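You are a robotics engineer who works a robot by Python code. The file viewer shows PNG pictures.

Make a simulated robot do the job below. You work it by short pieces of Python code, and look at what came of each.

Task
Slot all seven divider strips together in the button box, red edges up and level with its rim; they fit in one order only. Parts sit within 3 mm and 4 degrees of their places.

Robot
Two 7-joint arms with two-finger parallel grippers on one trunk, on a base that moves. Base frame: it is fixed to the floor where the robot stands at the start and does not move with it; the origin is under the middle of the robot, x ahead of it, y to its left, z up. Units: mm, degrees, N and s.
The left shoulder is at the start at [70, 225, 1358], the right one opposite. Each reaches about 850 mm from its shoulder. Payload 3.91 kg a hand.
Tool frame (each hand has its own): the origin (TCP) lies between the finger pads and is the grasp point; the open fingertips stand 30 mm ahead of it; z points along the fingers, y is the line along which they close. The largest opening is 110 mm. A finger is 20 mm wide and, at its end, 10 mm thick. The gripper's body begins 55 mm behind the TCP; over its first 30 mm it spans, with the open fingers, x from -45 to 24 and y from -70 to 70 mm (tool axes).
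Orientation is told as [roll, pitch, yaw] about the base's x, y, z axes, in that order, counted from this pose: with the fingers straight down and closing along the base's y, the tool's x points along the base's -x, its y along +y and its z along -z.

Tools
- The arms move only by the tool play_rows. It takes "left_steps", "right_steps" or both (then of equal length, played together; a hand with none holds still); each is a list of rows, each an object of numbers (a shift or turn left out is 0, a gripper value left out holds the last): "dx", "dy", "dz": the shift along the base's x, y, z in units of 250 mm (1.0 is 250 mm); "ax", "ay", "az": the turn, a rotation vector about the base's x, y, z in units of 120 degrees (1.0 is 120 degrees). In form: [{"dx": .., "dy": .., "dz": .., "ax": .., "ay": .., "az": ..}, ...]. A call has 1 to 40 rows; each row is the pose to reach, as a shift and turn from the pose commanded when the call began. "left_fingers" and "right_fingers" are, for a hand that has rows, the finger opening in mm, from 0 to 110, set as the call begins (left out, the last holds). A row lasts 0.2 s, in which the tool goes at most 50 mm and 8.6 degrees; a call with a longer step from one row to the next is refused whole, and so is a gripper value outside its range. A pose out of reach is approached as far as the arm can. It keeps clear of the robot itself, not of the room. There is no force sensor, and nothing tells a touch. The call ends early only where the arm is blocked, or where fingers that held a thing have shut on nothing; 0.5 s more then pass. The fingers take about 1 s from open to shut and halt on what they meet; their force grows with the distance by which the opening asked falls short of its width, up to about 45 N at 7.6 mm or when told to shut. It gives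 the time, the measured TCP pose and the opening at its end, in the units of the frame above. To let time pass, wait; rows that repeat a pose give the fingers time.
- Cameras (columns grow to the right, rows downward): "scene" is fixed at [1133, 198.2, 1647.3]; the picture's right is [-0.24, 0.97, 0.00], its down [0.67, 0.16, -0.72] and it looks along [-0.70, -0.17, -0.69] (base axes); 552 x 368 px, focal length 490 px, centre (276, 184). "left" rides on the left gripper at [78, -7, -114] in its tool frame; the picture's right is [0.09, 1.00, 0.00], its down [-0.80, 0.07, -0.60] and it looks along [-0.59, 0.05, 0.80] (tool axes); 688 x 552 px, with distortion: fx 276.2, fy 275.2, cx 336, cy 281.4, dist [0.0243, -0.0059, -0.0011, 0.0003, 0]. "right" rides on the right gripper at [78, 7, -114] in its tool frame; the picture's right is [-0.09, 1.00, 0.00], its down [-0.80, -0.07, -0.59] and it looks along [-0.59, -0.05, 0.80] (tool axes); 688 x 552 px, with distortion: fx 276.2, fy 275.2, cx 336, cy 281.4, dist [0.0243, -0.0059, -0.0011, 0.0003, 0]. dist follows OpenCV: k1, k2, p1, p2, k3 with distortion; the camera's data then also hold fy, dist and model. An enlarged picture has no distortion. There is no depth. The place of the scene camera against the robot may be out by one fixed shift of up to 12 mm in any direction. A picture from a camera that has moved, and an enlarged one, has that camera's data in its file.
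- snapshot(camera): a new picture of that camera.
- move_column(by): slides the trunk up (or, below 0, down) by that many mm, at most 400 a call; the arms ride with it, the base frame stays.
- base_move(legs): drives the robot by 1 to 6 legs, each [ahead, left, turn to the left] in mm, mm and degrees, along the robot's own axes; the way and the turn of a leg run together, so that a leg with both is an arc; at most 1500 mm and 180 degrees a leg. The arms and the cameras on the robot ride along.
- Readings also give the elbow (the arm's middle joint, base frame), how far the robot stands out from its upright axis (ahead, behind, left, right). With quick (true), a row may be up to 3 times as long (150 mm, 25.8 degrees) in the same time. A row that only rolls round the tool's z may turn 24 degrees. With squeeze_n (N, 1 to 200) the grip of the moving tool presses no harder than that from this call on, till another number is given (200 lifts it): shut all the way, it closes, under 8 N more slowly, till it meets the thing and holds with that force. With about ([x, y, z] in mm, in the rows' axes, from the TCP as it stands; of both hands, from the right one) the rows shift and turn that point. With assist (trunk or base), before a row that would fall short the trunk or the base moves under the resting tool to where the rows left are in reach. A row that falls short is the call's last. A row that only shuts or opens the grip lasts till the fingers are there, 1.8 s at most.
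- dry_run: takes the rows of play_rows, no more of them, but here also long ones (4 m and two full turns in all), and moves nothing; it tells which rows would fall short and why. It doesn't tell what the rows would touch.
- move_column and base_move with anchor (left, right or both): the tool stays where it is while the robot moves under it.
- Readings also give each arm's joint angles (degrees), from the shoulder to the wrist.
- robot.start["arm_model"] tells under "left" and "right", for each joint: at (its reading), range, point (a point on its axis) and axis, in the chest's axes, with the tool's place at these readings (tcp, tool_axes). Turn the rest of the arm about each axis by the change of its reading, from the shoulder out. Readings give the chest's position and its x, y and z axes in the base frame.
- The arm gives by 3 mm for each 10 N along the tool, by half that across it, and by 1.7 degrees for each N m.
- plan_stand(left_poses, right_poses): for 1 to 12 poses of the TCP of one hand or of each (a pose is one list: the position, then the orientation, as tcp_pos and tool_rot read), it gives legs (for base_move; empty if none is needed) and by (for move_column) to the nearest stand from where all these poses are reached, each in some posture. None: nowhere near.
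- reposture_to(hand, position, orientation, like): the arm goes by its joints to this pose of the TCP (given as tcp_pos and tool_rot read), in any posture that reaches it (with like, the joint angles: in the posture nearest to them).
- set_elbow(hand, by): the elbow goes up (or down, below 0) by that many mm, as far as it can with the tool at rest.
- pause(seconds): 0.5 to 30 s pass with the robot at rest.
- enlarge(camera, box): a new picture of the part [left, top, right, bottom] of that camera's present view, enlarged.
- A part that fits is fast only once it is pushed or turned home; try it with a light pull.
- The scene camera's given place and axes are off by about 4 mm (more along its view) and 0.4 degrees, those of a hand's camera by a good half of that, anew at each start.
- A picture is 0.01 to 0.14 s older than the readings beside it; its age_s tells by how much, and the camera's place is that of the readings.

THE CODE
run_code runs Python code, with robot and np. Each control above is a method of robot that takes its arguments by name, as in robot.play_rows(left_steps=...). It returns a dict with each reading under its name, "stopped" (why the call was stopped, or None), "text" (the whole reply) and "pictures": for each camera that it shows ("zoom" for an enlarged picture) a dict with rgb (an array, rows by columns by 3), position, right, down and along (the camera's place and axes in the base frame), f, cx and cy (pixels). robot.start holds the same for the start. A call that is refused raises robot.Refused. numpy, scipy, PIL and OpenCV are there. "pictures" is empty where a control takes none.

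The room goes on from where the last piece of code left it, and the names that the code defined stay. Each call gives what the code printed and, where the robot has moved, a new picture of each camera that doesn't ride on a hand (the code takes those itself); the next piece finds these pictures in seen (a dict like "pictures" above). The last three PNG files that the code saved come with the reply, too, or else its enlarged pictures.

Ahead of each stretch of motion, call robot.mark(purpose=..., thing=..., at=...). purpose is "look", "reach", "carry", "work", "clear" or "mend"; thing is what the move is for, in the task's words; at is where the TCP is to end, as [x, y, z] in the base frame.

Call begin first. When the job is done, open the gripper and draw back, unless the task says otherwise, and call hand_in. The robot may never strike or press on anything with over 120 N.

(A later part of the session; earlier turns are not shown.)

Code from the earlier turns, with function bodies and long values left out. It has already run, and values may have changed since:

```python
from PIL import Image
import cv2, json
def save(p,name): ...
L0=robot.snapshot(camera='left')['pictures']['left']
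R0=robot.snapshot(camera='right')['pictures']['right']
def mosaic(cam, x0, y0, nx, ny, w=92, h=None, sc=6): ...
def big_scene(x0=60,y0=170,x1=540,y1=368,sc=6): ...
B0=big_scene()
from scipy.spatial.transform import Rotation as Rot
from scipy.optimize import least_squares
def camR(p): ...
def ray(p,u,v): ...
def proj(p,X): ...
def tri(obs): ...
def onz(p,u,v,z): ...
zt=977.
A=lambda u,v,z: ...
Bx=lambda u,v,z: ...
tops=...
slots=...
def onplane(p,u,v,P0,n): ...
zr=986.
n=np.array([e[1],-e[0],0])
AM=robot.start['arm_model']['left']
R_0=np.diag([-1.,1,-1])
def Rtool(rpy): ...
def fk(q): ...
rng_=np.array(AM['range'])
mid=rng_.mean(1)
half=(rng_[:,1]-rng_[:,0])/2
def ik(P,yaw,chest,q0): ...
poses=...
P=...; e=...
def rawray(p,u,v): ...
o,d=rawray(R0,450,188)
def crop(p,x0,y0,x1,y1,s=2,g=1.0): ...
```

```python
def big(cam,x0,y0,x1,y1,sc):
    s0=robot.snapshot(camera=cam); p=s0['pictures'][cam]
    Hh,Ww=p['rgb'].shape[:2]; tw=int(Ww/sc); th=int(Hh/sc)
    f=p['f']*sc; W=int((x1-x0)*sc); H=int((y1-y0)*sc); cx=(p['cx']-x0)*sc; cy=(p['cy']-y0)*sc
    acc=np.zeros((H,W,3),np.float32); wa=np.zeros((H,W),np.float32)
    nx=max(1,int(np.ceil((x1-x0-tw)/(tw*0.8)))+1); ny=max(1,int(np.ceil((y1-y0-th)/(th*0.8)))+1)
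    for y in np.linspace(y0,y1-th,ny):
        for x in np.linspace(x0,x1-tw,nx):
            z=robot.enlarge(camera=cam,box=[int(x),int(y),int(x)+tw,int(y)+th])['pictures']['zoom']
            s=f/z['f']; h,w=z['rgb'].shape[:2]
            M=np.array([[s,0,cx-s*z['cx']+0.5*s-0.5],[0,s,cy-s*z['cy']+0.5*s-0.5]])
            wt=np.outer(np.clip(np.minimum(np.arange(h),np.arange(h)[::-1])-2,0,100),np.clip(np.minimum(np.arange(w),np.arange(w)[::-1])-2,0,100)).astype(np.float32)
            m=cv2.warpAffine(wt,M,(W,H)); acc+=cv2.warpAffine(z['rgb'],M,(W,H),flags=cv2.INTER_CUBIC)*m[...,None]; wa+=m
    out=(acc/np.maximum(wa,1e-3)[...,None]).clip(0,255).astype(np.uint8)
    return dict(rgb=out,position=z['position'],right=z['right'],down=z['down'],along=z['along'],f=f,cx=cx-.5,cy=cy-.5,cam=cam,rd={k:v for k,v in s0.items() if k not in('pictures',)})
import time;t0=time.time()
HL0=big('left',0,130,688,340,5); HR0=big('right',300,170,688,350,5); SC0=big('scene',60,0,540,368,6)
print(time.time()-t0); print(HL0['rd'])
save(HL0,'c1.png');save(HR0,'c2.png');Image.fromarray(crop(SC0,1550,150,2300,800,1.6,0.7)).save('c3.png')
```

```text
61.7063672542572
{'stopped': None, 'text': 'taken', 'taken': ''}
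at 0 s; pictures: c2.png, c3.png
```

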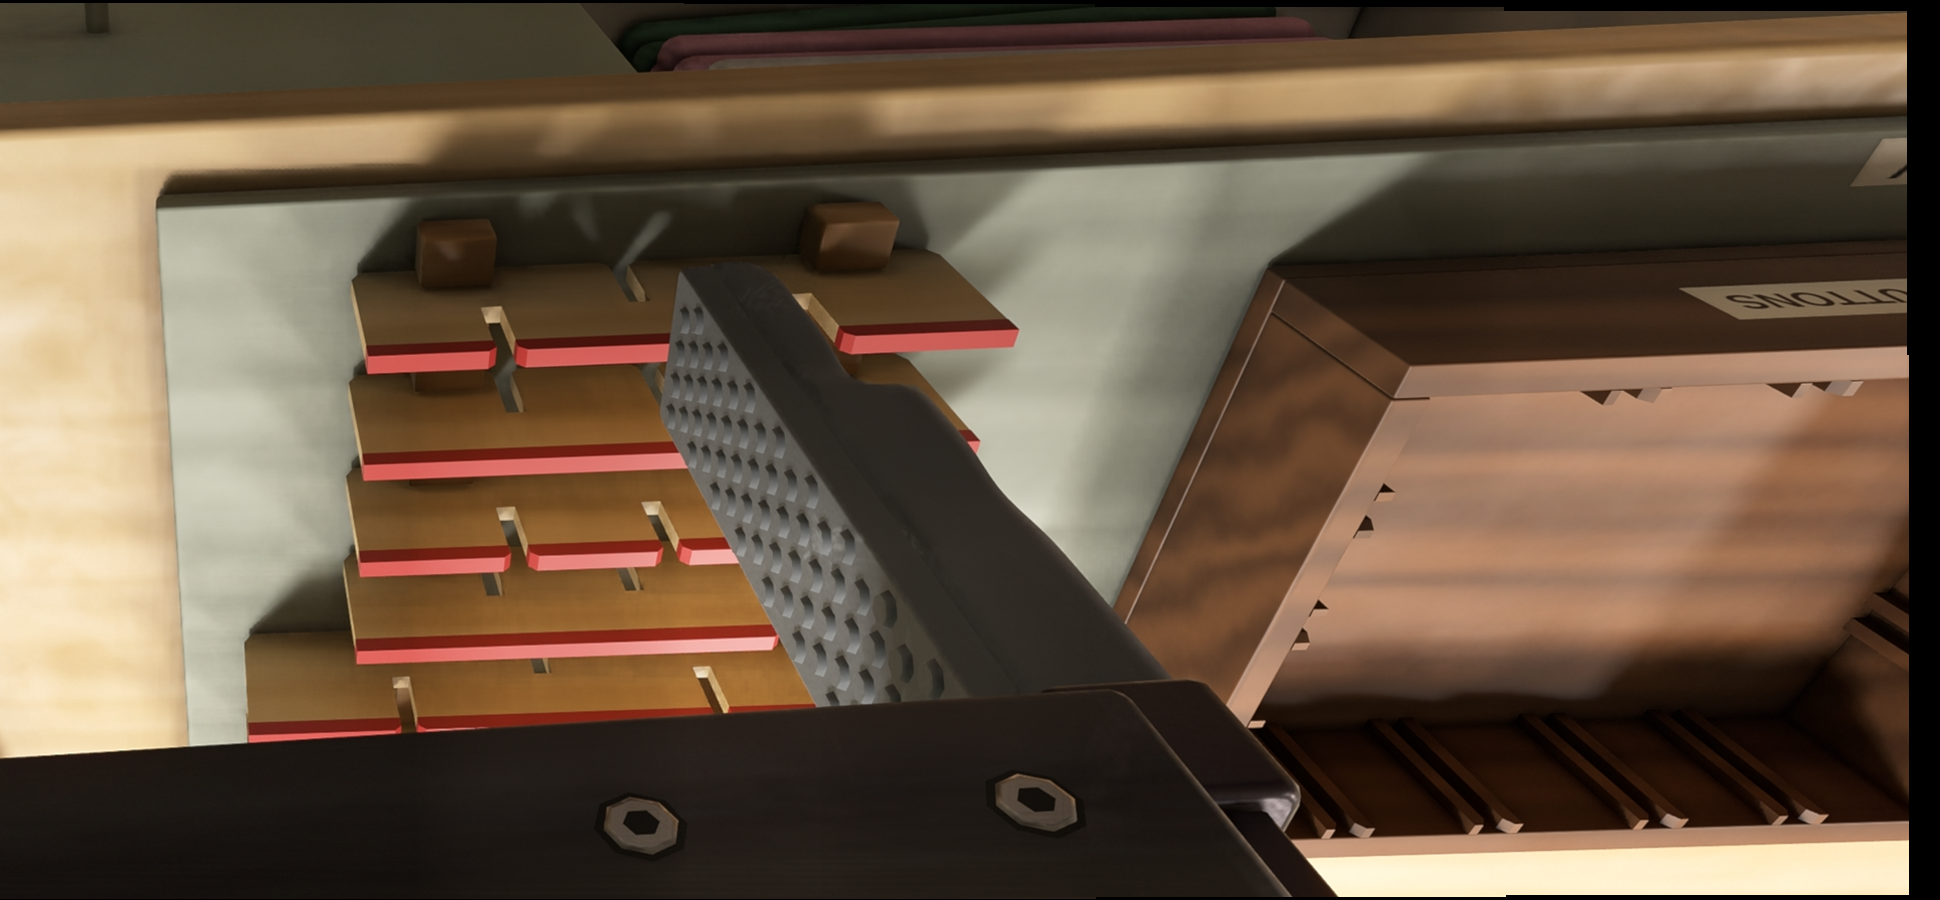

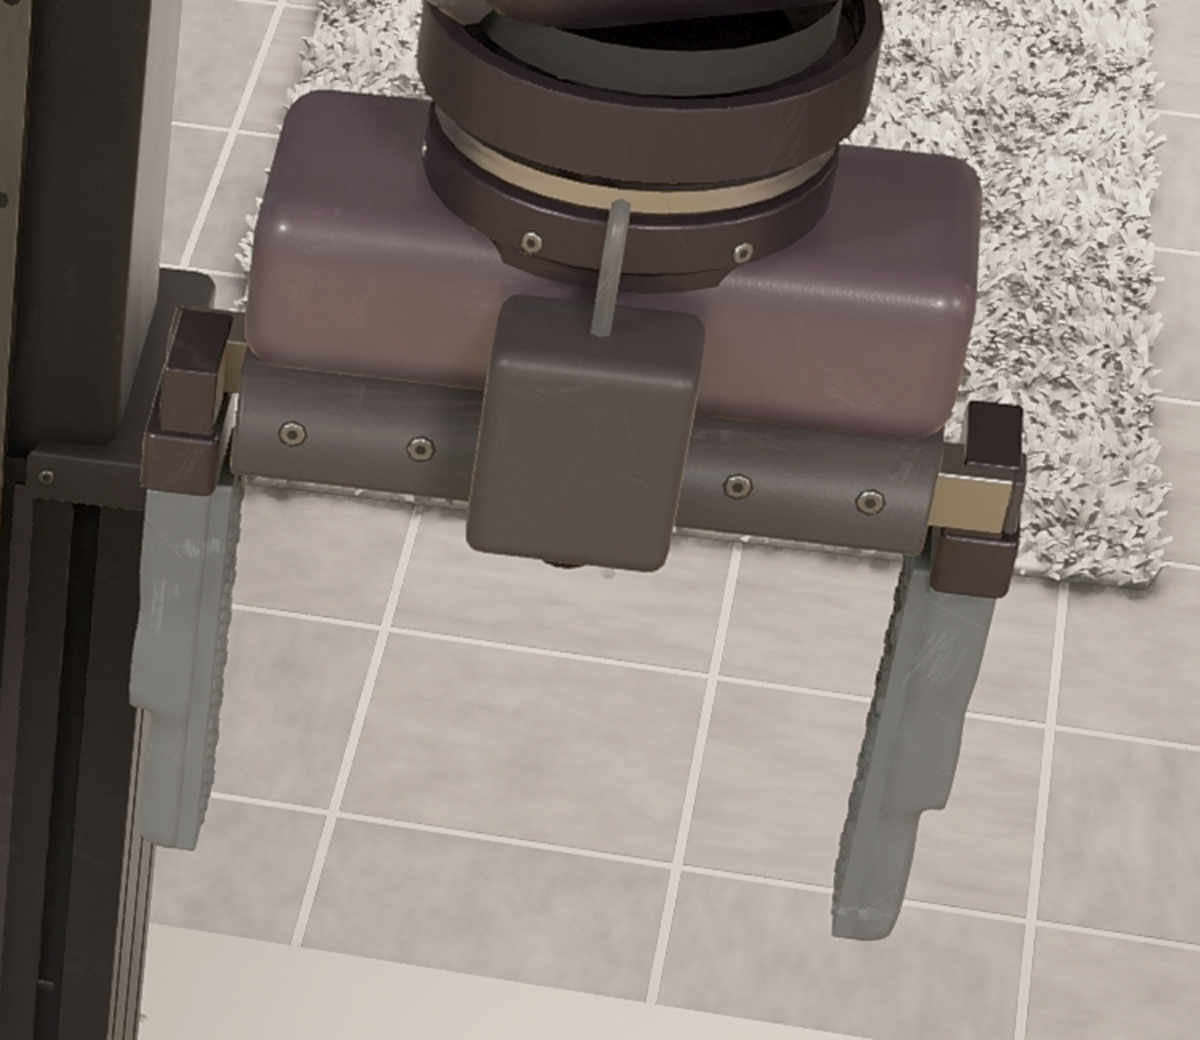

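```python
src=r'''
from scipy.ndimage import map_coordinates
from scipy.sparse import lil_matrix
def T6(v):
    T=np.eye(4);T[:3,:3]=Rot.from_euler('xyz',v[3:6],degrees=True).as_matrix();T[:3,3]=v[:3];return T
def v6(T): return np.r_[T[:3,3],Rot.from_matrix(T[:3,:3]).as_euler('xyz',degrees=True)]
def ap(T,X): return X@T[:3,:3].T+T[:3,3]
KIND={'S1':('s',1,'TBT'),'S2':('s',-1,'BBB'),'S3':('s',-1,'TTT'),'S4':('s',-1,'BBT'),'L5':('l',1,'TBTB'),'L6':('l',-1,'TTBT'),'L7':('l',-1,'BTBB')}
def strip_geo(k,P):
    ty,sg,pat=KIND[k]; L=P['len'][0 if ty=='s' else 1]/2
    t,H,red,w,ch,dT,dB=P['sd']; t/=2; w/=2
    g=np.sort(sg*(P['gx'] if ty=='s' else P['gy']))
    E=[];Bs=[]
    def segs(c,m,e0):
        b=[-L+e0]
        for s,q in zip(g,pat):
            if q==c: b+=[s-m,s+m]
        b.append(L-e0); return list(zip(b[::2],b[1::2]))
    for x in(-t,t):
        for a,b in segs('T',w+ch,0): E.append([[x,a,0],[x,b,0]])
        for a,b in segs('T',w,0): E.append([[x,a,-red],[x,b,-red]])
        for a,b in segs('B',w+ch,ch): E.append([[x,a,-H],[x,b,-H]])
        for y in(-L,L): E.append([[x,y,0],[x,y,-H+5]])
        for s,q in zip(g,pat):
            z0,z1=(-5,-dT) if q=='T' else(-H+5,-dB)
            for y in(s-w,s+w): E.append([[x,y,z0],[x,y,z1]])
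            E.append([[x,s-w,z1],[x,s+w,z1]])
    for y in(-L,L): E.append([[-t,y,0],[t,y,0]])
    b=[-L]
    for s,q in zip(g,pat):
        b+=[s-w,s+w]; Bs.append([[-t,s-w-.5,-H if q=='T' else -dB],[t,s+w+.5,-dT if q=='T' else 0]])
    b.append(L)
    for a,c in zip(b[::2],b[1::2]): Bs.append([[-t,a,-H],[t,c,0]])
    return np.array(E),np.array(Bs)
def box_geo(P):
    a,b,wl,gap,rw,rd,rc,rz,D=P['bd'];a/=2;b/=2;gap/=2
    E=[];Bs=[]
    for s in(-1,1):
        E+=[[[s*a,-b,0],[s*a,b,0]],[[-a,s*b,0],[a,s*b,0]]]
        Bs+=[np.sort([[s*a,-b,-70],[s*(a-wl),b,0]],0),np.sort([[-a,s*b,-70],[a,s*(b-wl),0]],0)]
        for s2 in(-1,1): E.append([[s*a,s2*b,0],[s*a,s2*b,-58]])
        for ax,G,h,h2 in((0,P['gy'],a-wl,b-wl),(1,P['gx'],b-wl,a-wl)):
            def pt(d,u,z): return [s*(h-d),u,z] if ax==0 else [u,s*(h-d),z]
            bb=[-h2]
            for g in G:
                bb+=[g-gap-rw,g+gap+rw]
                for r in(-1,1):
                    ui,uc,uo=g+r*gap,g+r*(gap+rc),g+r*(gap+rw)
                    E+=[[pt(0,uo,0),pt(rd,uo,0)],[pt(0,uc,0),pt(rd,uc,0)],[pt(0,ui,-rz),pt(rd,ui,-rz)],[pt(rd,uc,0),pt(rd,uo,0)],[pt(rd,uo,0),pt(rd,uo,-D)],[pt(rd,ui,-rz),pt(rd,ui,-D)]]
                    Bs+=[np.sort([pt(0,ui,-D),pt(rd,uo,-rz)],0),np.sort([pt(0,uc,-D),pt(rd,uo,0)],0)]
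            bb.append(h2)
            for u0,u1 in zip(bb[::2],bb[1::2]): E.append([pt(0,u0,0),pt(0,u1,0)])
    return np.array(E,float),np.array(Bs,float)
def geo(k,P): return box_geo(P) if k=='box' else strip_geo(k,P)
def Tnom(p):
    T=np.eye(4);T[:3,:3]=camR(p);T[:3,3]=p['position'];return T
def Tcam(V,P): return V['T0']@T6(P['c_'+V['cam']])@T6(P['n_'+V['name']])
def prj(V,T,X):
    c=(X-T[:3,3])@T[:3,:3]; return np.c_[V['cx']+V['f']*c[:,0]/c[:,2],V['cy']+V['f']*c[:,1]/c[:,2]],c[:,2]
def Ttcp(rd,h='left'):
    T=np.eye(4);T[:3,:3]=Rtool(rd[h+'_tool_rot']);T[:3,3]=rd[h+'_tcp_pos'];return T
def grip_boxes(op,own):
    o=op/2
    B=[[[-14,o-1.5,-60],[14,o+17,33]],[[-14,-o-17,-60],[14,-o+1.5,33]],[[-48,-74,-112],[22,74,-51]],[[-48,-66,-112],[28,66,-68]]]
    if not own: B+=[[[-50,-50,-400],[50,50,-100]],[[20,-35,-150],[105,35,-85]]]
    return np.array(B,float)
def hit(o,X,Bs,eps=0.15):
    d=X-o; d=np.where(abs(d)<1e-9,1e-9,d); out=np.zeros(len(X),bool)
    for lo,hi in Bs:
        t0=(lo+eps-o)/d;t1=(hi-eps-o)/d
        tn=np.minimum(t0,t1).max(1);tf=np.maximum(t0,t1).min(1)
        out|=(tn<tf)&(tn<1)&(tf>0)
    return out
def mkview(name,p,rd,objs,P):
    V=dict(p);V.update(name=name,T0=Tnom(p),objs=dict(objs),rd=rd)
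    V['lin']=cv2.GaussianBlur(np.sqrt(p['rgb'].astype(np.float32)/255)*255,(0,0),1.0)
    V['ok']=cv2.erode((p['rgb'].sum(2)>0).astype(np.uint8),np.ones((25,25),np.uint8))
    P['n_'+name]=np.zeros(6); PR['n_'+name]=(np.zeros(6),np.r_[[1e-3]*3,[1e-4]*3] if p['cam']=='scene' else np.r_[[.25]*3,[.04]*3])
    return V
def samples(V,P,step=14,only=None):
    T=Tcam(V,P);G={k:geo(k,P) for k in V['objs']};out={}
    H,W=V['rgb'].shape[:2]
    for k,pk in V['objs'].items():
        if only and k not in only: continue
        To=T6(P[pk]);E=G[k][0];A=ap(To,E[:,0]);B=ap(To,E[:,1])
        ua,za=prj(V,T,A);ub,zb=prj(V,T,B);ln=np.linalg.norm(ua-ub,axis=1)
        ii=[];tt=[]
        for i in range(len(E)):
            if ln[i]<9 or max(za[i],zb[i])<20: continue
            n=int(np.clip(np.sqrt(ln[i]/step)*2.5,1,40)); n=min(n,max(1,int(ln[i]/10)));ii+=[i]*n;tt+=list((np.arange(n)+.7)/(n+.4))
        if not ii: continue
        ii=np.array(ii);tt=np.array(tt);X=A[ii]+(B-A)[ii]*tt[:,None];u,z=prj(V,T,X)
        ok=(z>20)&(u[:,0]>15)&(u[:,0]<W-15)&(u[:,1]>15)&(u[:,1]<H-15)
        ok[ok]=V['ok'][u[ok,1].astype(int),u[ok,0].astype(int)]>0
        for k2,pk2 in V['objs'].items():
            Ti=np.linalg.inv(T6(P[pk2]));ok&=~hit(ap(Ti,T[:3,3]),ap(Ti,X),G[k2][1])
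        for h in('left','right'):
            Ti=np.linalg.inv(Ttcp(V['rd'],h));ok&=~hit(ap(Ti,T[:3,3]),ap(Ti,X),grip_boxes(V['rd'][h+'_opening'],h==V['cam']))
        u2,_=prj(V,T,X+(B-A)[ii]*1e-3);d=u2-u;d/=np.linalg.norm(d,axis=1)[:,None]
        if ok.sum(): out[k]=dict(i=ii[ok],t=tt[ok],u=u[ok],d=d[ok],n=np.c_[-d[ok,1],d[ok,0]])
    return out
def profile(V,u,d,n,w):
    s=np.arange(-w-2,w+3);tg=np.array([-3,-1,1,3.])
    Q=u[:,None,None,:]+n[:,None,None,:]*s[None,:,None,None]+d[:,None,None,:]*tg[None,None,:,None]
    I=np.stack([map_coordinates(V['lin'][...,c],[Q[...,1],Q[...,0]],order=1,mode='nearest').mean(2) for c in range(3)],-1)
    return np.linalg.norm(I[:,2:]-I[:,:-2],axis=2)/2   # offsets -w-1..w+1
def coarse(V,P,R=30,only=None):
    S=samples(V,P,only=only)
    if not S: return np.zeros(2)
    u,d,n=[np.vstack([s[q] for s in S.values()]) for q in 'udn'];w=int(R*1.5)
    g=np.sqrt(profile(V,u,d,n,w));best=(-1,None);ar=np.arange(len(u))
    for dx in range(-R,R+1):
        for dy in range(-R,R+1):
            sc=g[ar,np.rint(n@[dx,dy]).astype(int)+w+1].sum()
            if sc>best[0]: best=(sc,np.array([dx,dy],float))
    return best[1]
def measure(V,P,w=5,shift=None,only=None):
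    S=samples(V,P,only=only);M=V.setdefault('M',{})
    for k in (only or V['objs']): M.pop(k,None)
    for k,s in S.items():
        u=s['u']+(0 if shift is None else (shift[k] if isinstance(shift,dict) else shift))
        g=profile(V,u,s['d'],s['n'],w);off=np.arange(-w,w+1)
        c=g[:,1:-1];pk=(c>=g[:,:-2])&(c>=g[:,2:]);sc=c*pk*np.exp(-.5*(off/(w*.9))**2)
        j=sc.argmax(1);ar=np.arange(len(j));a,b,cc=g[ar,j],g[ar,j+1],g[ar,j+2]
        ok=(sc.max(1)>0)&(b>1.6);o=off[j]+np.clip(.5*(a-cc)/(a-2*b+cc-1e-9),-.5,.5)
        M[k]=dict(i=s['i'][ok],t=s['t'][ok],n=s['n'][ok],m=(u+s['n']*o[:,None])[ok],w=np.clip(b[ok]/6,.3,1))
def resid_view(V,P,G):
    T=Tcam(V,P);r=[np.zeros(0)]
    for k,m in V['M'].items():
        if k not in G: G[k]=geo(k,P)[0]
        E=G[k][m['i']];X=ap(T6(P[V['objs'][k]]),E[:,0]+(E[:,1]-E[:,0])*m['t'][:,None])
        r.append(((prj(V,T,X)[0]-m['m'])*m['n']).sum(1)*m['w'])
    return np.concatenate(r)
SHAPE=['len','sd','bd','gx','gy']
def solve(Vs,P,keys,it=4,extra=None,sig=2.0):
    idx=[(k,i) for k in keys for i in range(len(P[k]))];n=len(idx)
    for _ in range(it):
        G={};r0=[resid_view(V,P,G) for V in Vs];ofs=np.r_[0,np.cumsum([len(r) for r in r0])];r=np.concatenate(r0)
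        J=np.zeros((len(r),n));e0=extra(P) if extra else np.zeros(0);Je=np.zeros((len(e0),n))
        for c,(k,i) in enumerate(idx):
            P[k][i]+=1e-3;G2={} if k in SHAPE else G
            for vi,V in enumerate(Vs):
                if k in SHAPE or k=='c_'+V['cam'] or k=='n_'+V['name'] or k in V['objs'].values():
                    J[ofs[vi]:ofs[vi+1],c]=(resid_view(V,P,G2)-r0[vi])/1e-3
            if extra: Je[:,c]=(extra(P)-e0)/1e-3
            P[k][i]-=1e-3
        w=1/(1+(r/0.9)**2)/sig**2
        pr=np.array([P[k][i]-PR[k][0][i] for k,i in idx]);pw=np.array([1/PR[k][1][i]**2 for k,i in idx])
        Hh=J.T@(J*w[:,None])+np.diag(pw)+Je.T@Je
        dx=-np.linalg.solve(Hh,J.T@(w*r)+pw*pr+Je.T@e0)
        for c,(k,i) in enumerate(idx): P[k][i]+=dx[c]
    sd=np.sqrt(np.diag(np.linalg.inv(Hh)));SD={}
    for c,(k,i) in enumerate(idx): SD.setdefault(k,[]).append(sd[c])
    return {k:np.array(v) for k,v in SD.items()}
def stat(V,P):
    r=resid_view(V,P,{});return '%s n=%d med=%.2f in1.5=%.2f'%(V['name'],len(r),np.median(abs(r)),np.mean(abs(r)<1.5))
def overlay(V,P,name,box=None,maxw=1700,g=0.8):
    im=(255*(V['rgb']/255.)**g).astype(np.uint8)
    x0,y0,x1,y1=box or (0,0,im.shape[1],im.shape[0]);s=min(maxw/(x1-x0),1300/(y1-y0),3)
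    im=cv2.resize(im[y0:y1,x0:x1],None,fx=s,fy=s,interpolation=cv2.INTER_AREA if s<1 else cv2.INTER_CUBIC)
    for k,S in samples(V,P).items():
        for u,d in zip(S['u'],S['d']):
            c=(u-[x0,y0]+.5)*s-.5
            cv2.line(im,tuple(np.rint((c-3*d)*16).astype(int)),tuple(np.rint((c+3*d)*16).astype(int)),(0,255,255),1,cv2.LINE_AA,4)
    Image.fromarray(im).save(name)
'''
exec(src)
P={};PR={}
def addp(k,v,s): P[k]=np.array(v,float);PR[k]=(np.array(v,float),np.array(s,float)*np.ones(len(v)))
addp('len',[199,278.5],2);addp('sd',[5.5,60,7,7,3,30.7,30],[1,1,1,1,.1,1,1]);addp('bd',[224,304,12,7,6,5,3,4,60],[3,3,1,1,1,1,1,1,.1])
addp('gx',[-55.8,-7.7,44.2],1);addp('gy',[-77.8,-21.7,40,91.8],1)
addp('box',[659.4,307.7,986,0,0,-1.75],[8,8,8,.02,.02,1])
for i,k in enumerate(KIND): addp('r'+k,[529.2+40.15*i,-53.4-1.25*i,977,0,0,-1.75],[8,8,8,.03,.5,1])
addp('c_scene',[0]*6,[6,6,8,.4,.4,.4]);addp('c_left',[0]*6,[2,2,3,.25,.25,.25]);addp('c_right',[0]*6,[2,2,3,.25,.25,.25])
OBJ={'box':'box',**{k:'r'+k for k in KIND}}
rd0={k:v for k,v in robot.start.items() if k not in('pictures','text','arm_model')}
VS=[mkview('sc0',SC0,rd0,OBJ,P),mkview('l0',HL0,rd0,OBJ,P),mkview('r0',HR0,rd0,OBJ,P)]
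V=VS[0]
for w in (5,4,3,3):
    measure(V,P,w);SD=solve([V],P,SHAPE+list(OBJ.values())+['c_scene'],it=3);print(stat(V,P))
for k in P: print(k,P[k],SD.get(k,''))
overlay(V,P,'c1.png',(50,1070,1400,2208));overlay(V,P,'c2.png',(1400,1270,2880,2208))
```

```text
sc0 n=1668 med=0.20 in1.5=0.90
sc0 n=1666 med=0.16 in1.5=0.95
sc0 n=1655 med=0.15 in1.5=0.96
sc0 n=1658 med=0.15 in1.5=0.96
len [198.47 278.59] [0.78 1.  ]
sd [ 6.4  59.58  6.55  6.96  3.   30.57 29.2 ] [0.07 0.4  0.11 0.1  0.1  0.26 0.27]
bd [222.87 303.95  11.75   7.     5.6    4.98   2.45   3.2   60.  ] [0.84 1.09 0.11 0.12 0.08 0.1  0.12 0.24 0.1 ]
gx [-56.06  -7.98  44.12] [0.23 0.12 0.19]
gy [-78.03 -22.    40.1   92.13] [0.28 0.11 0.16 0.33]
box [662.56 307.51 988.56   0.     0.    -1.9 ] [2.95 2.78 2.82 0.02 0.02 0.24]
rS1 [530.23 -53.69 976.07  -0.     0.06  -1.86] [2.97 2.77 2.96 0.03 0.38 0.26]
rS2 [570.14 -55.06 975.89  -0.     0.12  -1.88] [2.93 2.72 2.97 0.03 0.36 0.27]
rS3 [610.02 -56.43 975.68  -0.     0.02  -1.87] [2.84 2.68 2.92 0.03 0.35 0.26]
rS4 [649.93 -57.85 975.47  -0.     0.03  -1.89] [2.83 2.65 2.96 0.03 0.34 0.26]
rL5 [690.18 -59.14 975.71  -0.     0.11  -1.89] [2.74 2.62 2.85 0.03 0.28 0.25]
rL6 [730.07 -60.47 975.43  -0.     0.1   -1.89] [2.73 2.61 2.84 0.03 0.22 0.25]
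rL7 [770.26 -61.76 975.57  -0.     0.18  -1.89] [2.73 2.61 2.84 0.03 0.21 0.25]
c_scene [ 3.33 -4.71 -0.83 -0.36 -0.2   0.13] [3.18 2.95 3.77 0.12 0.18 0.17]
c_left [0. 0. 0. 0. 0. 0.] 
c_right [0. 0. 0. 0. 0. 0.] 
n_sc0 [0. 0. 0. 0. 0. 0.] 
n_l0 [0. 0. 0. 0. 0. 0.] 
n_r0 [0. 0. 0. 0. 0. 0.]
at 0 s; pictures: c1.png, c2.png
```

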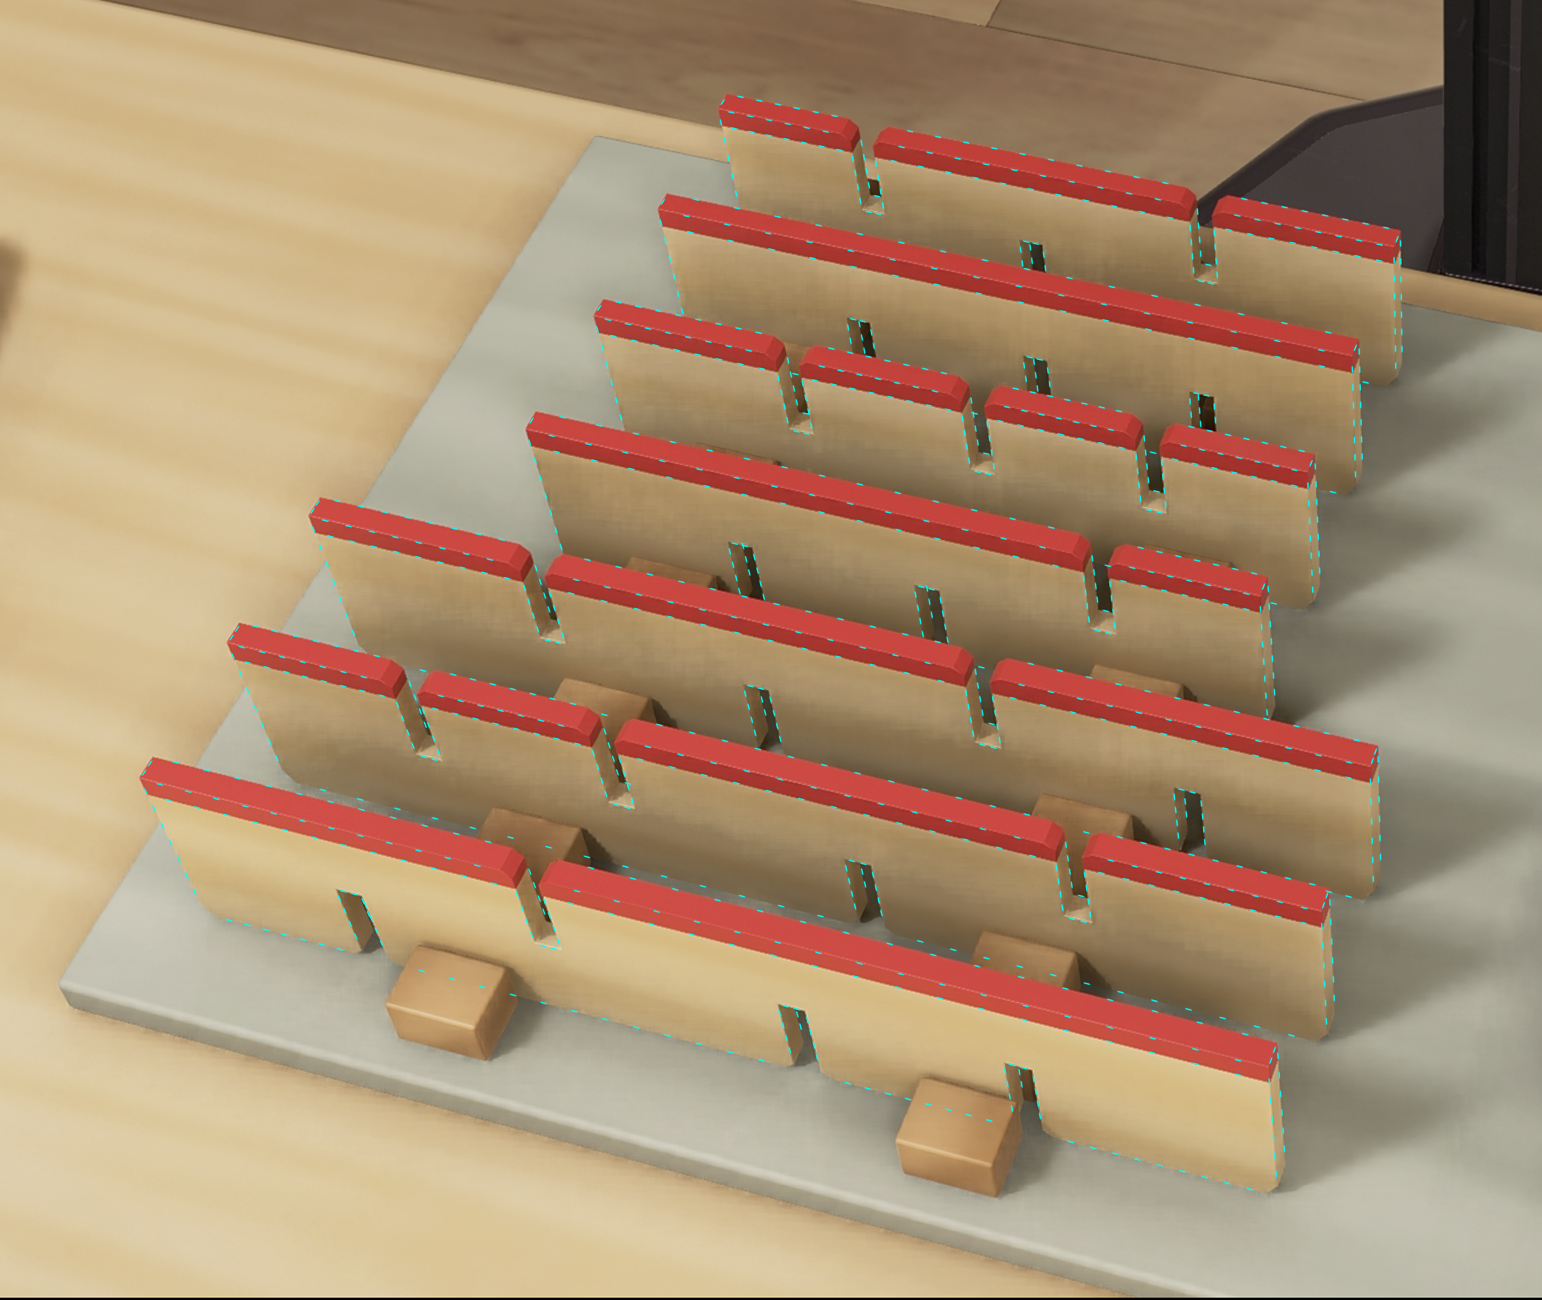

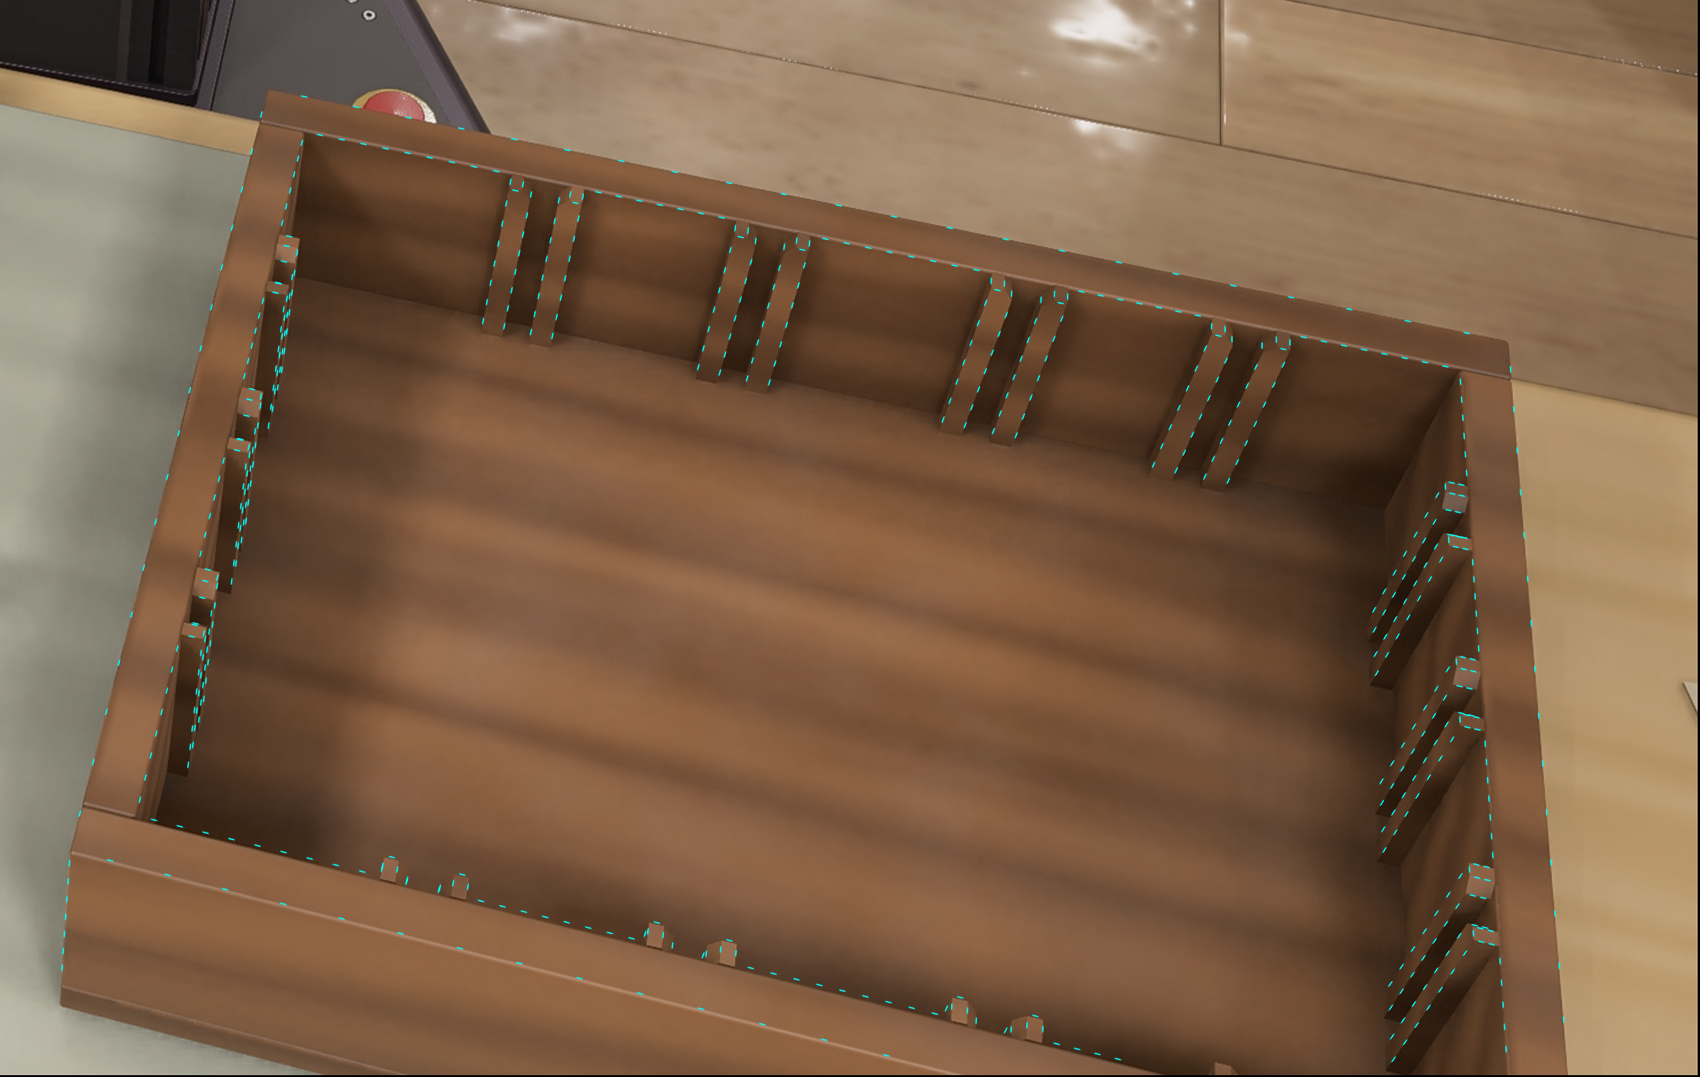

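```python
for k,v in (('gx',[-56,-8,44]),('gy',[-78,-22,40,92])): PR[k]=(np.array(v,float),np.ones(len(v))*.3)
def lock(V,keys,R=30,ws=(8,5,3),only=None,per=True):
    sh={k:coarse(V,P,R,only=[k]) for k in (only or V['objs'])} if per else coarse(V,P,R,only=only)
    if not per or only: print('shift',sh)
    measure(V,P,ws[0],shift=sh,only=only);solve([V],P,keys,it=12)
    for w in ws: measure(V,P,w,only=only);SD=solve([V],P,keys,it=4)
    print(stat(V,P));return SD
for V in VS[1:]:
    print({k:coarse(V,P,30,only=[k]) for k in V['objs']})
    PR['n_'+V['name']][1][:]*=20
    lock(V,['n_'+V['name']]); print(P['n_'+V['name']])
    PR['n_'+V['name']][1][:]/=20
def allkeys(Vs): return SHAPE+sorted({k for V in Vs for k in V['objs'].values()})+sorted({'c_'+V['cam'] for V in Vs})+['n_'+V['name'] for V in Vs if V['cam']!='scene']
for w in (5,3,3):
    SD=solve(VS,P,allkeys(VS),it=3)
    for V in VS: measure(V,P,w)
SD=solve(VS,P,allkeys(VS),it=3)
for V in VS: print(stat(V,P))
for k in P: print(k,P[k],SD.get(k,''))
overlay(VS[1],P,'c1.png',(0,0,2700,1050));overlay(VS[2],P,'c2.png')
```

```text
{'box': array([-3., -3.]), 'S1': array([13., -9.]), 'S2': array([ 13., -10.]), 'S3': array([  8., -10.]), 'S4': array([ 1., -5.]), 'L5': array([0., 0.]), 'L6': array([0., 0.]), 'L7': array([0., 0.])}
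l0 n=378 med=0.49 in1.5=0.95
[-0.89  3.84 -4.98  0.43  0.26 -0.39]
{'box': array([-18.,  14.]), 'S1': array([7., 8.]), 'S2': array([6., 7.]), 'S3': array([8., 5.]), 'S4': array([3., 5.]), 'L5': array([5., 2.]), 'L6': array([0., 0.]), 'L7': array([0., 0.])}
r0 n=437 med=0.34 in1.5=0.90
[-5.81  1.48 -6.51  0.29  0.37 -0.35]
sc0 n=1685 med=0.20 in1.5=0.95
l0 n=386 med=0.21 in1.5=0.92
r0 n=490 med=0.18 in1.5=0.97
len [197.98 277.91] [0.37 0.53]
sd [ 6.33 59.66  6.64  6.96  3.   30.47 29.2 ] [0.06 0.26 0.09 0.08 0.1  0.19 0.21]
bd [222.96 303.33  11.55   6.98   5.59   5.11   2.43   2.95  60.  ] [0.44 0.56 0.09 0.11 0.08 0.08 0.12 0.2  0.1 ]
gx [-55.98  -8.05  43.95] [0.13 0.09 0.11]
gy [-77.88 -21.93  40.04  91.99] [0.15 0.09 0.1  0.17]
box [665.49 307.35 984.92   0.    -0.    -2.17] [1.65 1.47 1.6  0.02 0.02 0.13]
rS1 [531.92 -52.42 973.16   0.    -0.04  -2.16] [1.46 1.3  1.6  0.03 0.17 0.14]
rS2 [571.88 -53.98 973.14   0.     0.14  -2.16] [1.48 1.32 1.6  0.03 0.18 0.15]
rS3 [611.79 -55.48 973.14   0.    -0.01  -2.16] [1.49 1.34 1.61 0.03 0.26 0.15]
rS4 [651.73 -57.03 973.13  -0.     0.02  -2.17] [1.51 1.37 1.61 0.03 0.26 0.15]
rL5 [691.77 -58.54 973.27   0.     0.13  -2.18] [1.55 1.4  1.64 0.03 0.27 0.14]
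rL6 [731.42 -60.11 972.78  -0.     0.16  -2.17] [1.63 1.47 1.79 0.03 0.19 0.14]
rL7 [771.5  -61.6  972.94  -0.     0.23  -2.17] [1.64 1.51 1.81 0.03 0.17 0.14]
c_scene [ 1.16 -0.84  1.61 -0.37 -0.03  0.33] [2.15 2.02 1.96 0.08 0.1  0.1 ]
c_left [ 0.99  1.55 -0.14  0.08  0.01 -0.31] [1.33 1.39 1.69 0.13 0.1  0.11]
c_right [-1.41 -1.22 -4.3   0.05 -0.   -0.24] [1.35 1.37 1.74 0.09 0.1  0.11]
n_sc0 [0. 0. 0. 0. 0. 0.] 
n_l0 [ 0.02  0.02 -0.    0.    0.   -0.01] [0.25 0.25 0.25 0.04 0.04 0.04]
n_r0 [-0.02 -0.02 -0.03  0.   -0.   -0.01] [0.25 0.25 0.25 0.04 0.04 0.04]
at 0 s; pictures: c1.png, c2.png
```

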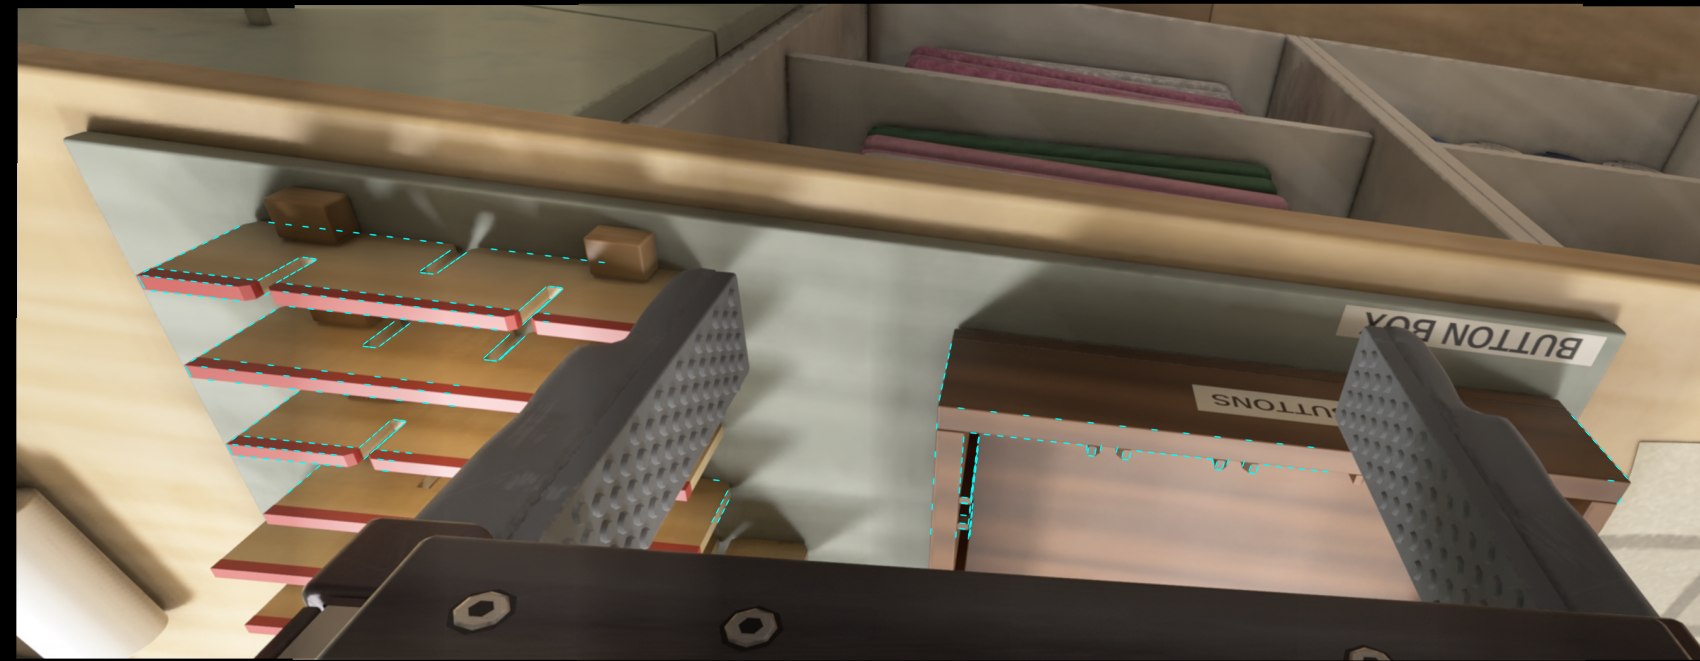

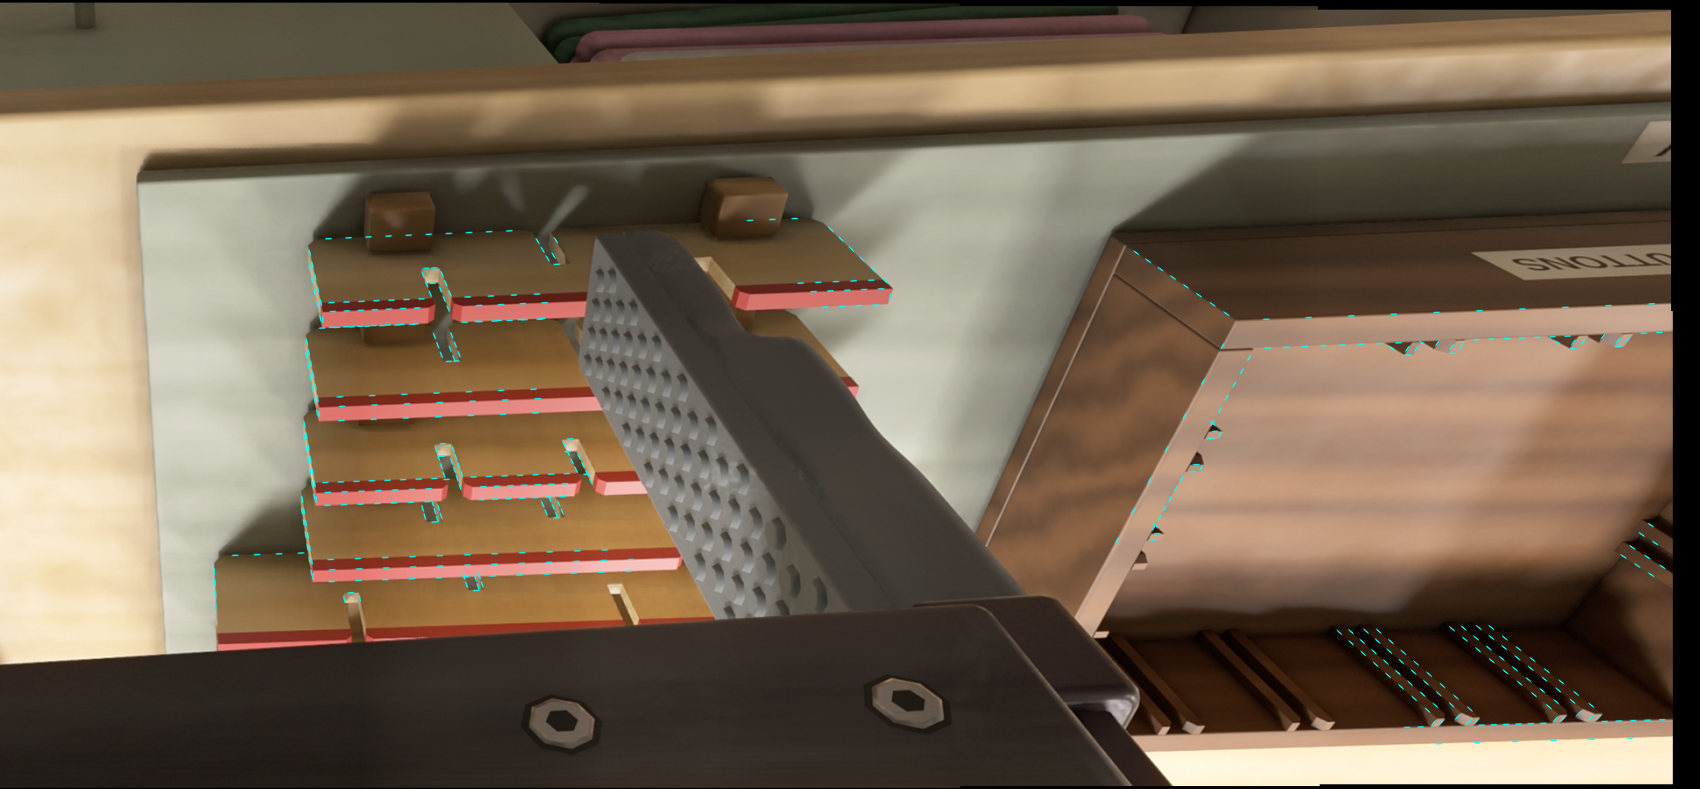

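```python
robot.mark(purpose='reach',thing='first divider strip (short, three slots from the top)',at=[596,47,1177])
r=robot.base_move(legs=[[165,-150,0]]);print(r['text'])
def RD(r): return {k:v for k,v in r.items() if k not in('pictures','text')}
rd=RD(r)
p=robot.snapshot(camera='left')['pictures']['left'];save(p,'c1.png')
print(v6(np.linalg.inv(Ttcp(rd))@Tnom(p)),v6(np.linalg.inv(Ttcp(rd0))@Tnom(L0)))
```

```text
t: 2.3
left_tcp_pos: [598.4, 44.0, 1175.9]
left_tool_rot: [0.1, 0.2, -0.1]
left_opening: 109.9
left_joint angles: [120.2, 47.4, -110.1, 115.5, -83.8, 19.1, 155.6]
left_elbow: [426.6, 282.1, 1459.5]
right_tcp_pos: [563.2, -349.4, 1236.6]
right_tool_rot: [0.1, 0.2, 0.0]
right_opening: 109.7
right_joint angles: [-27.9, 139.0, 46.1, 123.8, -68.4, 37.3, 162.3]
right_elbow: [356.6, -562.5, 1556.9]
trunk travel left (down, up): [-853.0, 87.0]
robot x, y, heading: [162.8, -151.6, -0.1]
stands out: [483.0, 265.0, 504.0, 490.0]
chest position: [171.4, -151.6, 1358.3]
chest axes: [[1.0, -0.0017, -0.0048], [0.0017, 1.0, 0.0008], [0.0048, -0.0008, 1.0]]
[  78.99   -6.04 -113.94  -36.42   -0.07   84.95] [  76.8    -6.1  -112.17  -36.6     0.06   84.99]
at 2 s; pictures: scene, c1.png
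```

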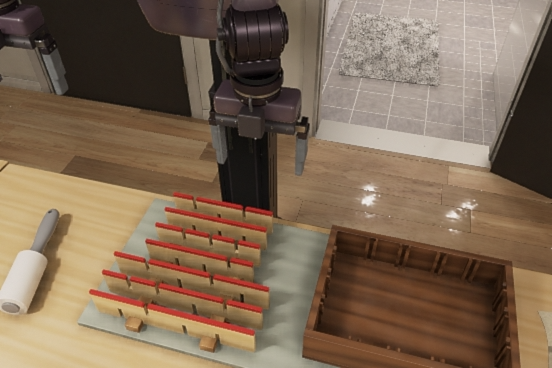

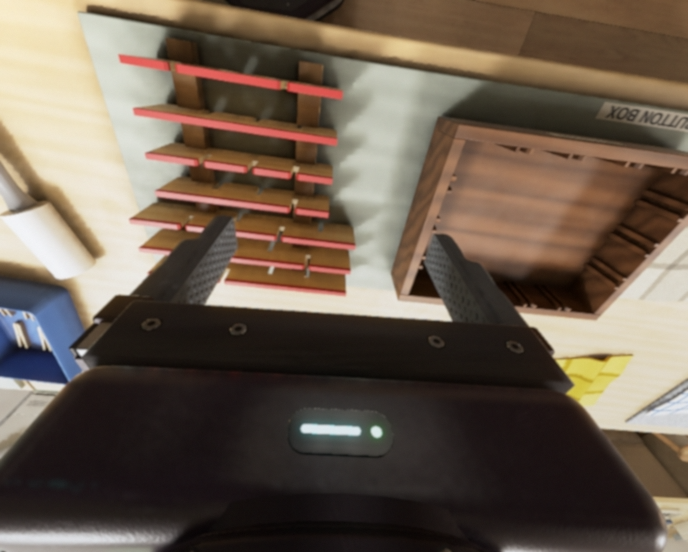

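```python
def addview(name,p,rd,objs,only=None):
    V=mkview(name,p,rd,objs,P);k='n_'+name
    if p['cam']!='scene':
        PR[k][1][:]*=20;lock(V,[k],only=only);print('own pose shift',P[k]);PR[k][1][:]/=20
    return V
VS.append(addview('l1',big('left',60,0,688,330,4),rd,OBJ))
VS.append(addview('r1',big('right',380,0,688,330,4),rd,OBJ))
def bundle(Vs,show=True,extra=None,xk=[]):
    for w in (3,):
        solve(Vs,P,allkeys(Vs)+xk,it=3,extra=extra)
        for V in Vs: measure(V,P,w)
    SD=solve(Vs,P,allkeys(Vs)+xk,it=3,extra=extra)
    if show:
        print([stat(V,P) for V in Vs])
        for k in SD: print(k,P[k],SD[k])
    return SD
SD=bundle(VS)
overlay(VS[3],P,'c1.png')
for V in VS[1:]: print(V['name'],v6(np.linalg.inv(Ttcp(V['rd'],V['cam']))@V['T0']),v6(V['T0']))
```

```text
l1 n=1276 med=0.32 in1.5=0.96
own pose shift [ 0.3   0.18  2.23 -0.11  0.08  0.09]
r1 n=855 med=0.25 in1.5=0.95
own pose shift [0.72 1.85 1.21 0.11 0.05 0.11]
['sc0 n=1688 med=0.23 in1.5=0.97', 'l0 n=376 med=0.28 in1.5=0.94', 'r0 n=487 med=0.19 in1.5=0.97', 'l1 n=1280 med=0.20 in1.5=0.96', 'r1 n=870 med=0.18 in1.5=0.95']
len [197.68 277.32] [0.25 0.36]
sd [ 6.25 59.58  6.7   6.95  3.   30.36 29.17] [0.04 0.17 0.07 0.07 0.1  0.16 0.19]
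bd [222.62 302.59  11.44   6.91   5.63   5.09   2.43   2.88  60.  ] [0.29 0.38 0.07 0.09 0.06 0.06 0.09 0.14 0.1 ]
gx [-55.91  -8.04  43.85] [0.09 0.07 0.08]
gy [-77.72 -21.86  40.    91.85] [0.11 0.07 0.08 0.13]
box [667.22 305.41 985.78  -0.    -0.    -2.47] [1.49 1.34 1.55 0.02 0.02 0.07]
rL5 [691.38 -59.97 974.14  -0.    -0.15  -2.47] [1.43 1.28 1.54 0.03 0.13 0.08]
rL6 [731.24 -61.6  974.18  -0.     0.09  -2.47] [1.44 1.29 1.55 0.03 0.12 0.08]
rL7 [771.1  -63.36 974.19  -0.     0.12  -2.48] [1.45 1.3  1.55 0.03 0.14 0.08]
rS1 [531.91 -52.93 973.89   0.    -0.1   -2.49] [1.41 1.26 1.55 0.03 0.08 0.08]
rS2 [571.77 -54.75 973.93   0.    -0.1   -2.47] [1.41 1.26 1.55 0.03 0.09 0.08]
rS3 [611.63 -56.47 974.     0.    -0.14  -2.47] [1.41 1.26 1.55 0.03 0.12 0.08]
rS4 [651.52 -58.22 974.08  -0.    -0.12  -2.47] [1.42 1.27 1.54 0.03 0.12 0.08]
c_left [ 0.99  1.75  1.32 -0.12 -0.17 -0.03] [1.27 1.28 1.65 0.06 0.05 0.07]
c_right [-0.39 -1.69 -4.95 -0.02 -0.19  0.05] [1.29 1.29 1.67 0.06 0.07 0.07]
c_scene [-2.68 -2.17  2.53 -0.44  0.18  0.56] [1.61 1.82 1.58 0.06 0.06 0.05]
n_l0 [-0.    0.05 -0.41  0.02 -0.03 -0.03] [0.23 0.22 0.21 0.04 0.03 0.03]
n_r0 [-0.08 -0.15 -0.02  0.02 -0.02 -0.04] [0.23 0.23 0.23 0.03 0.03 0.03]
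n_l1 [ 0.02 -0.02  0.42 -0.02  0.03  0.03] [0.22 0.22 0.21 0.03 0.03 0.03]
n_r1 [ 0.07  0.13 -0.01 -0.02  0.01  0.04] [0.23 0.23 0.23 0.03 0.03 0.03]
l0 [  76.8    -6.1  -112.17  -36.6     0.06   84.99] [ 354.3   191.2  1289.4   143.5    -0.07   95.01]
r0 [  77.7     7.2  -114.11  -36.51    0.07   95.12] [ 320.3  -189.6  1351.8   143.49    0.03   84.88]
l1 [  78.99   -6.04 -113.94  -36.42   -0.07   84.95] [ 519.8    37.9  1290.1   143.77   -0.05   94.95]
r1 [  78.      6.5  -114.22  -36.46   -0.17   95.17] [ 485.6  -343.1  1351.1   143.75    0.09   84.83]
at 2 s; pictures: c1.png
```

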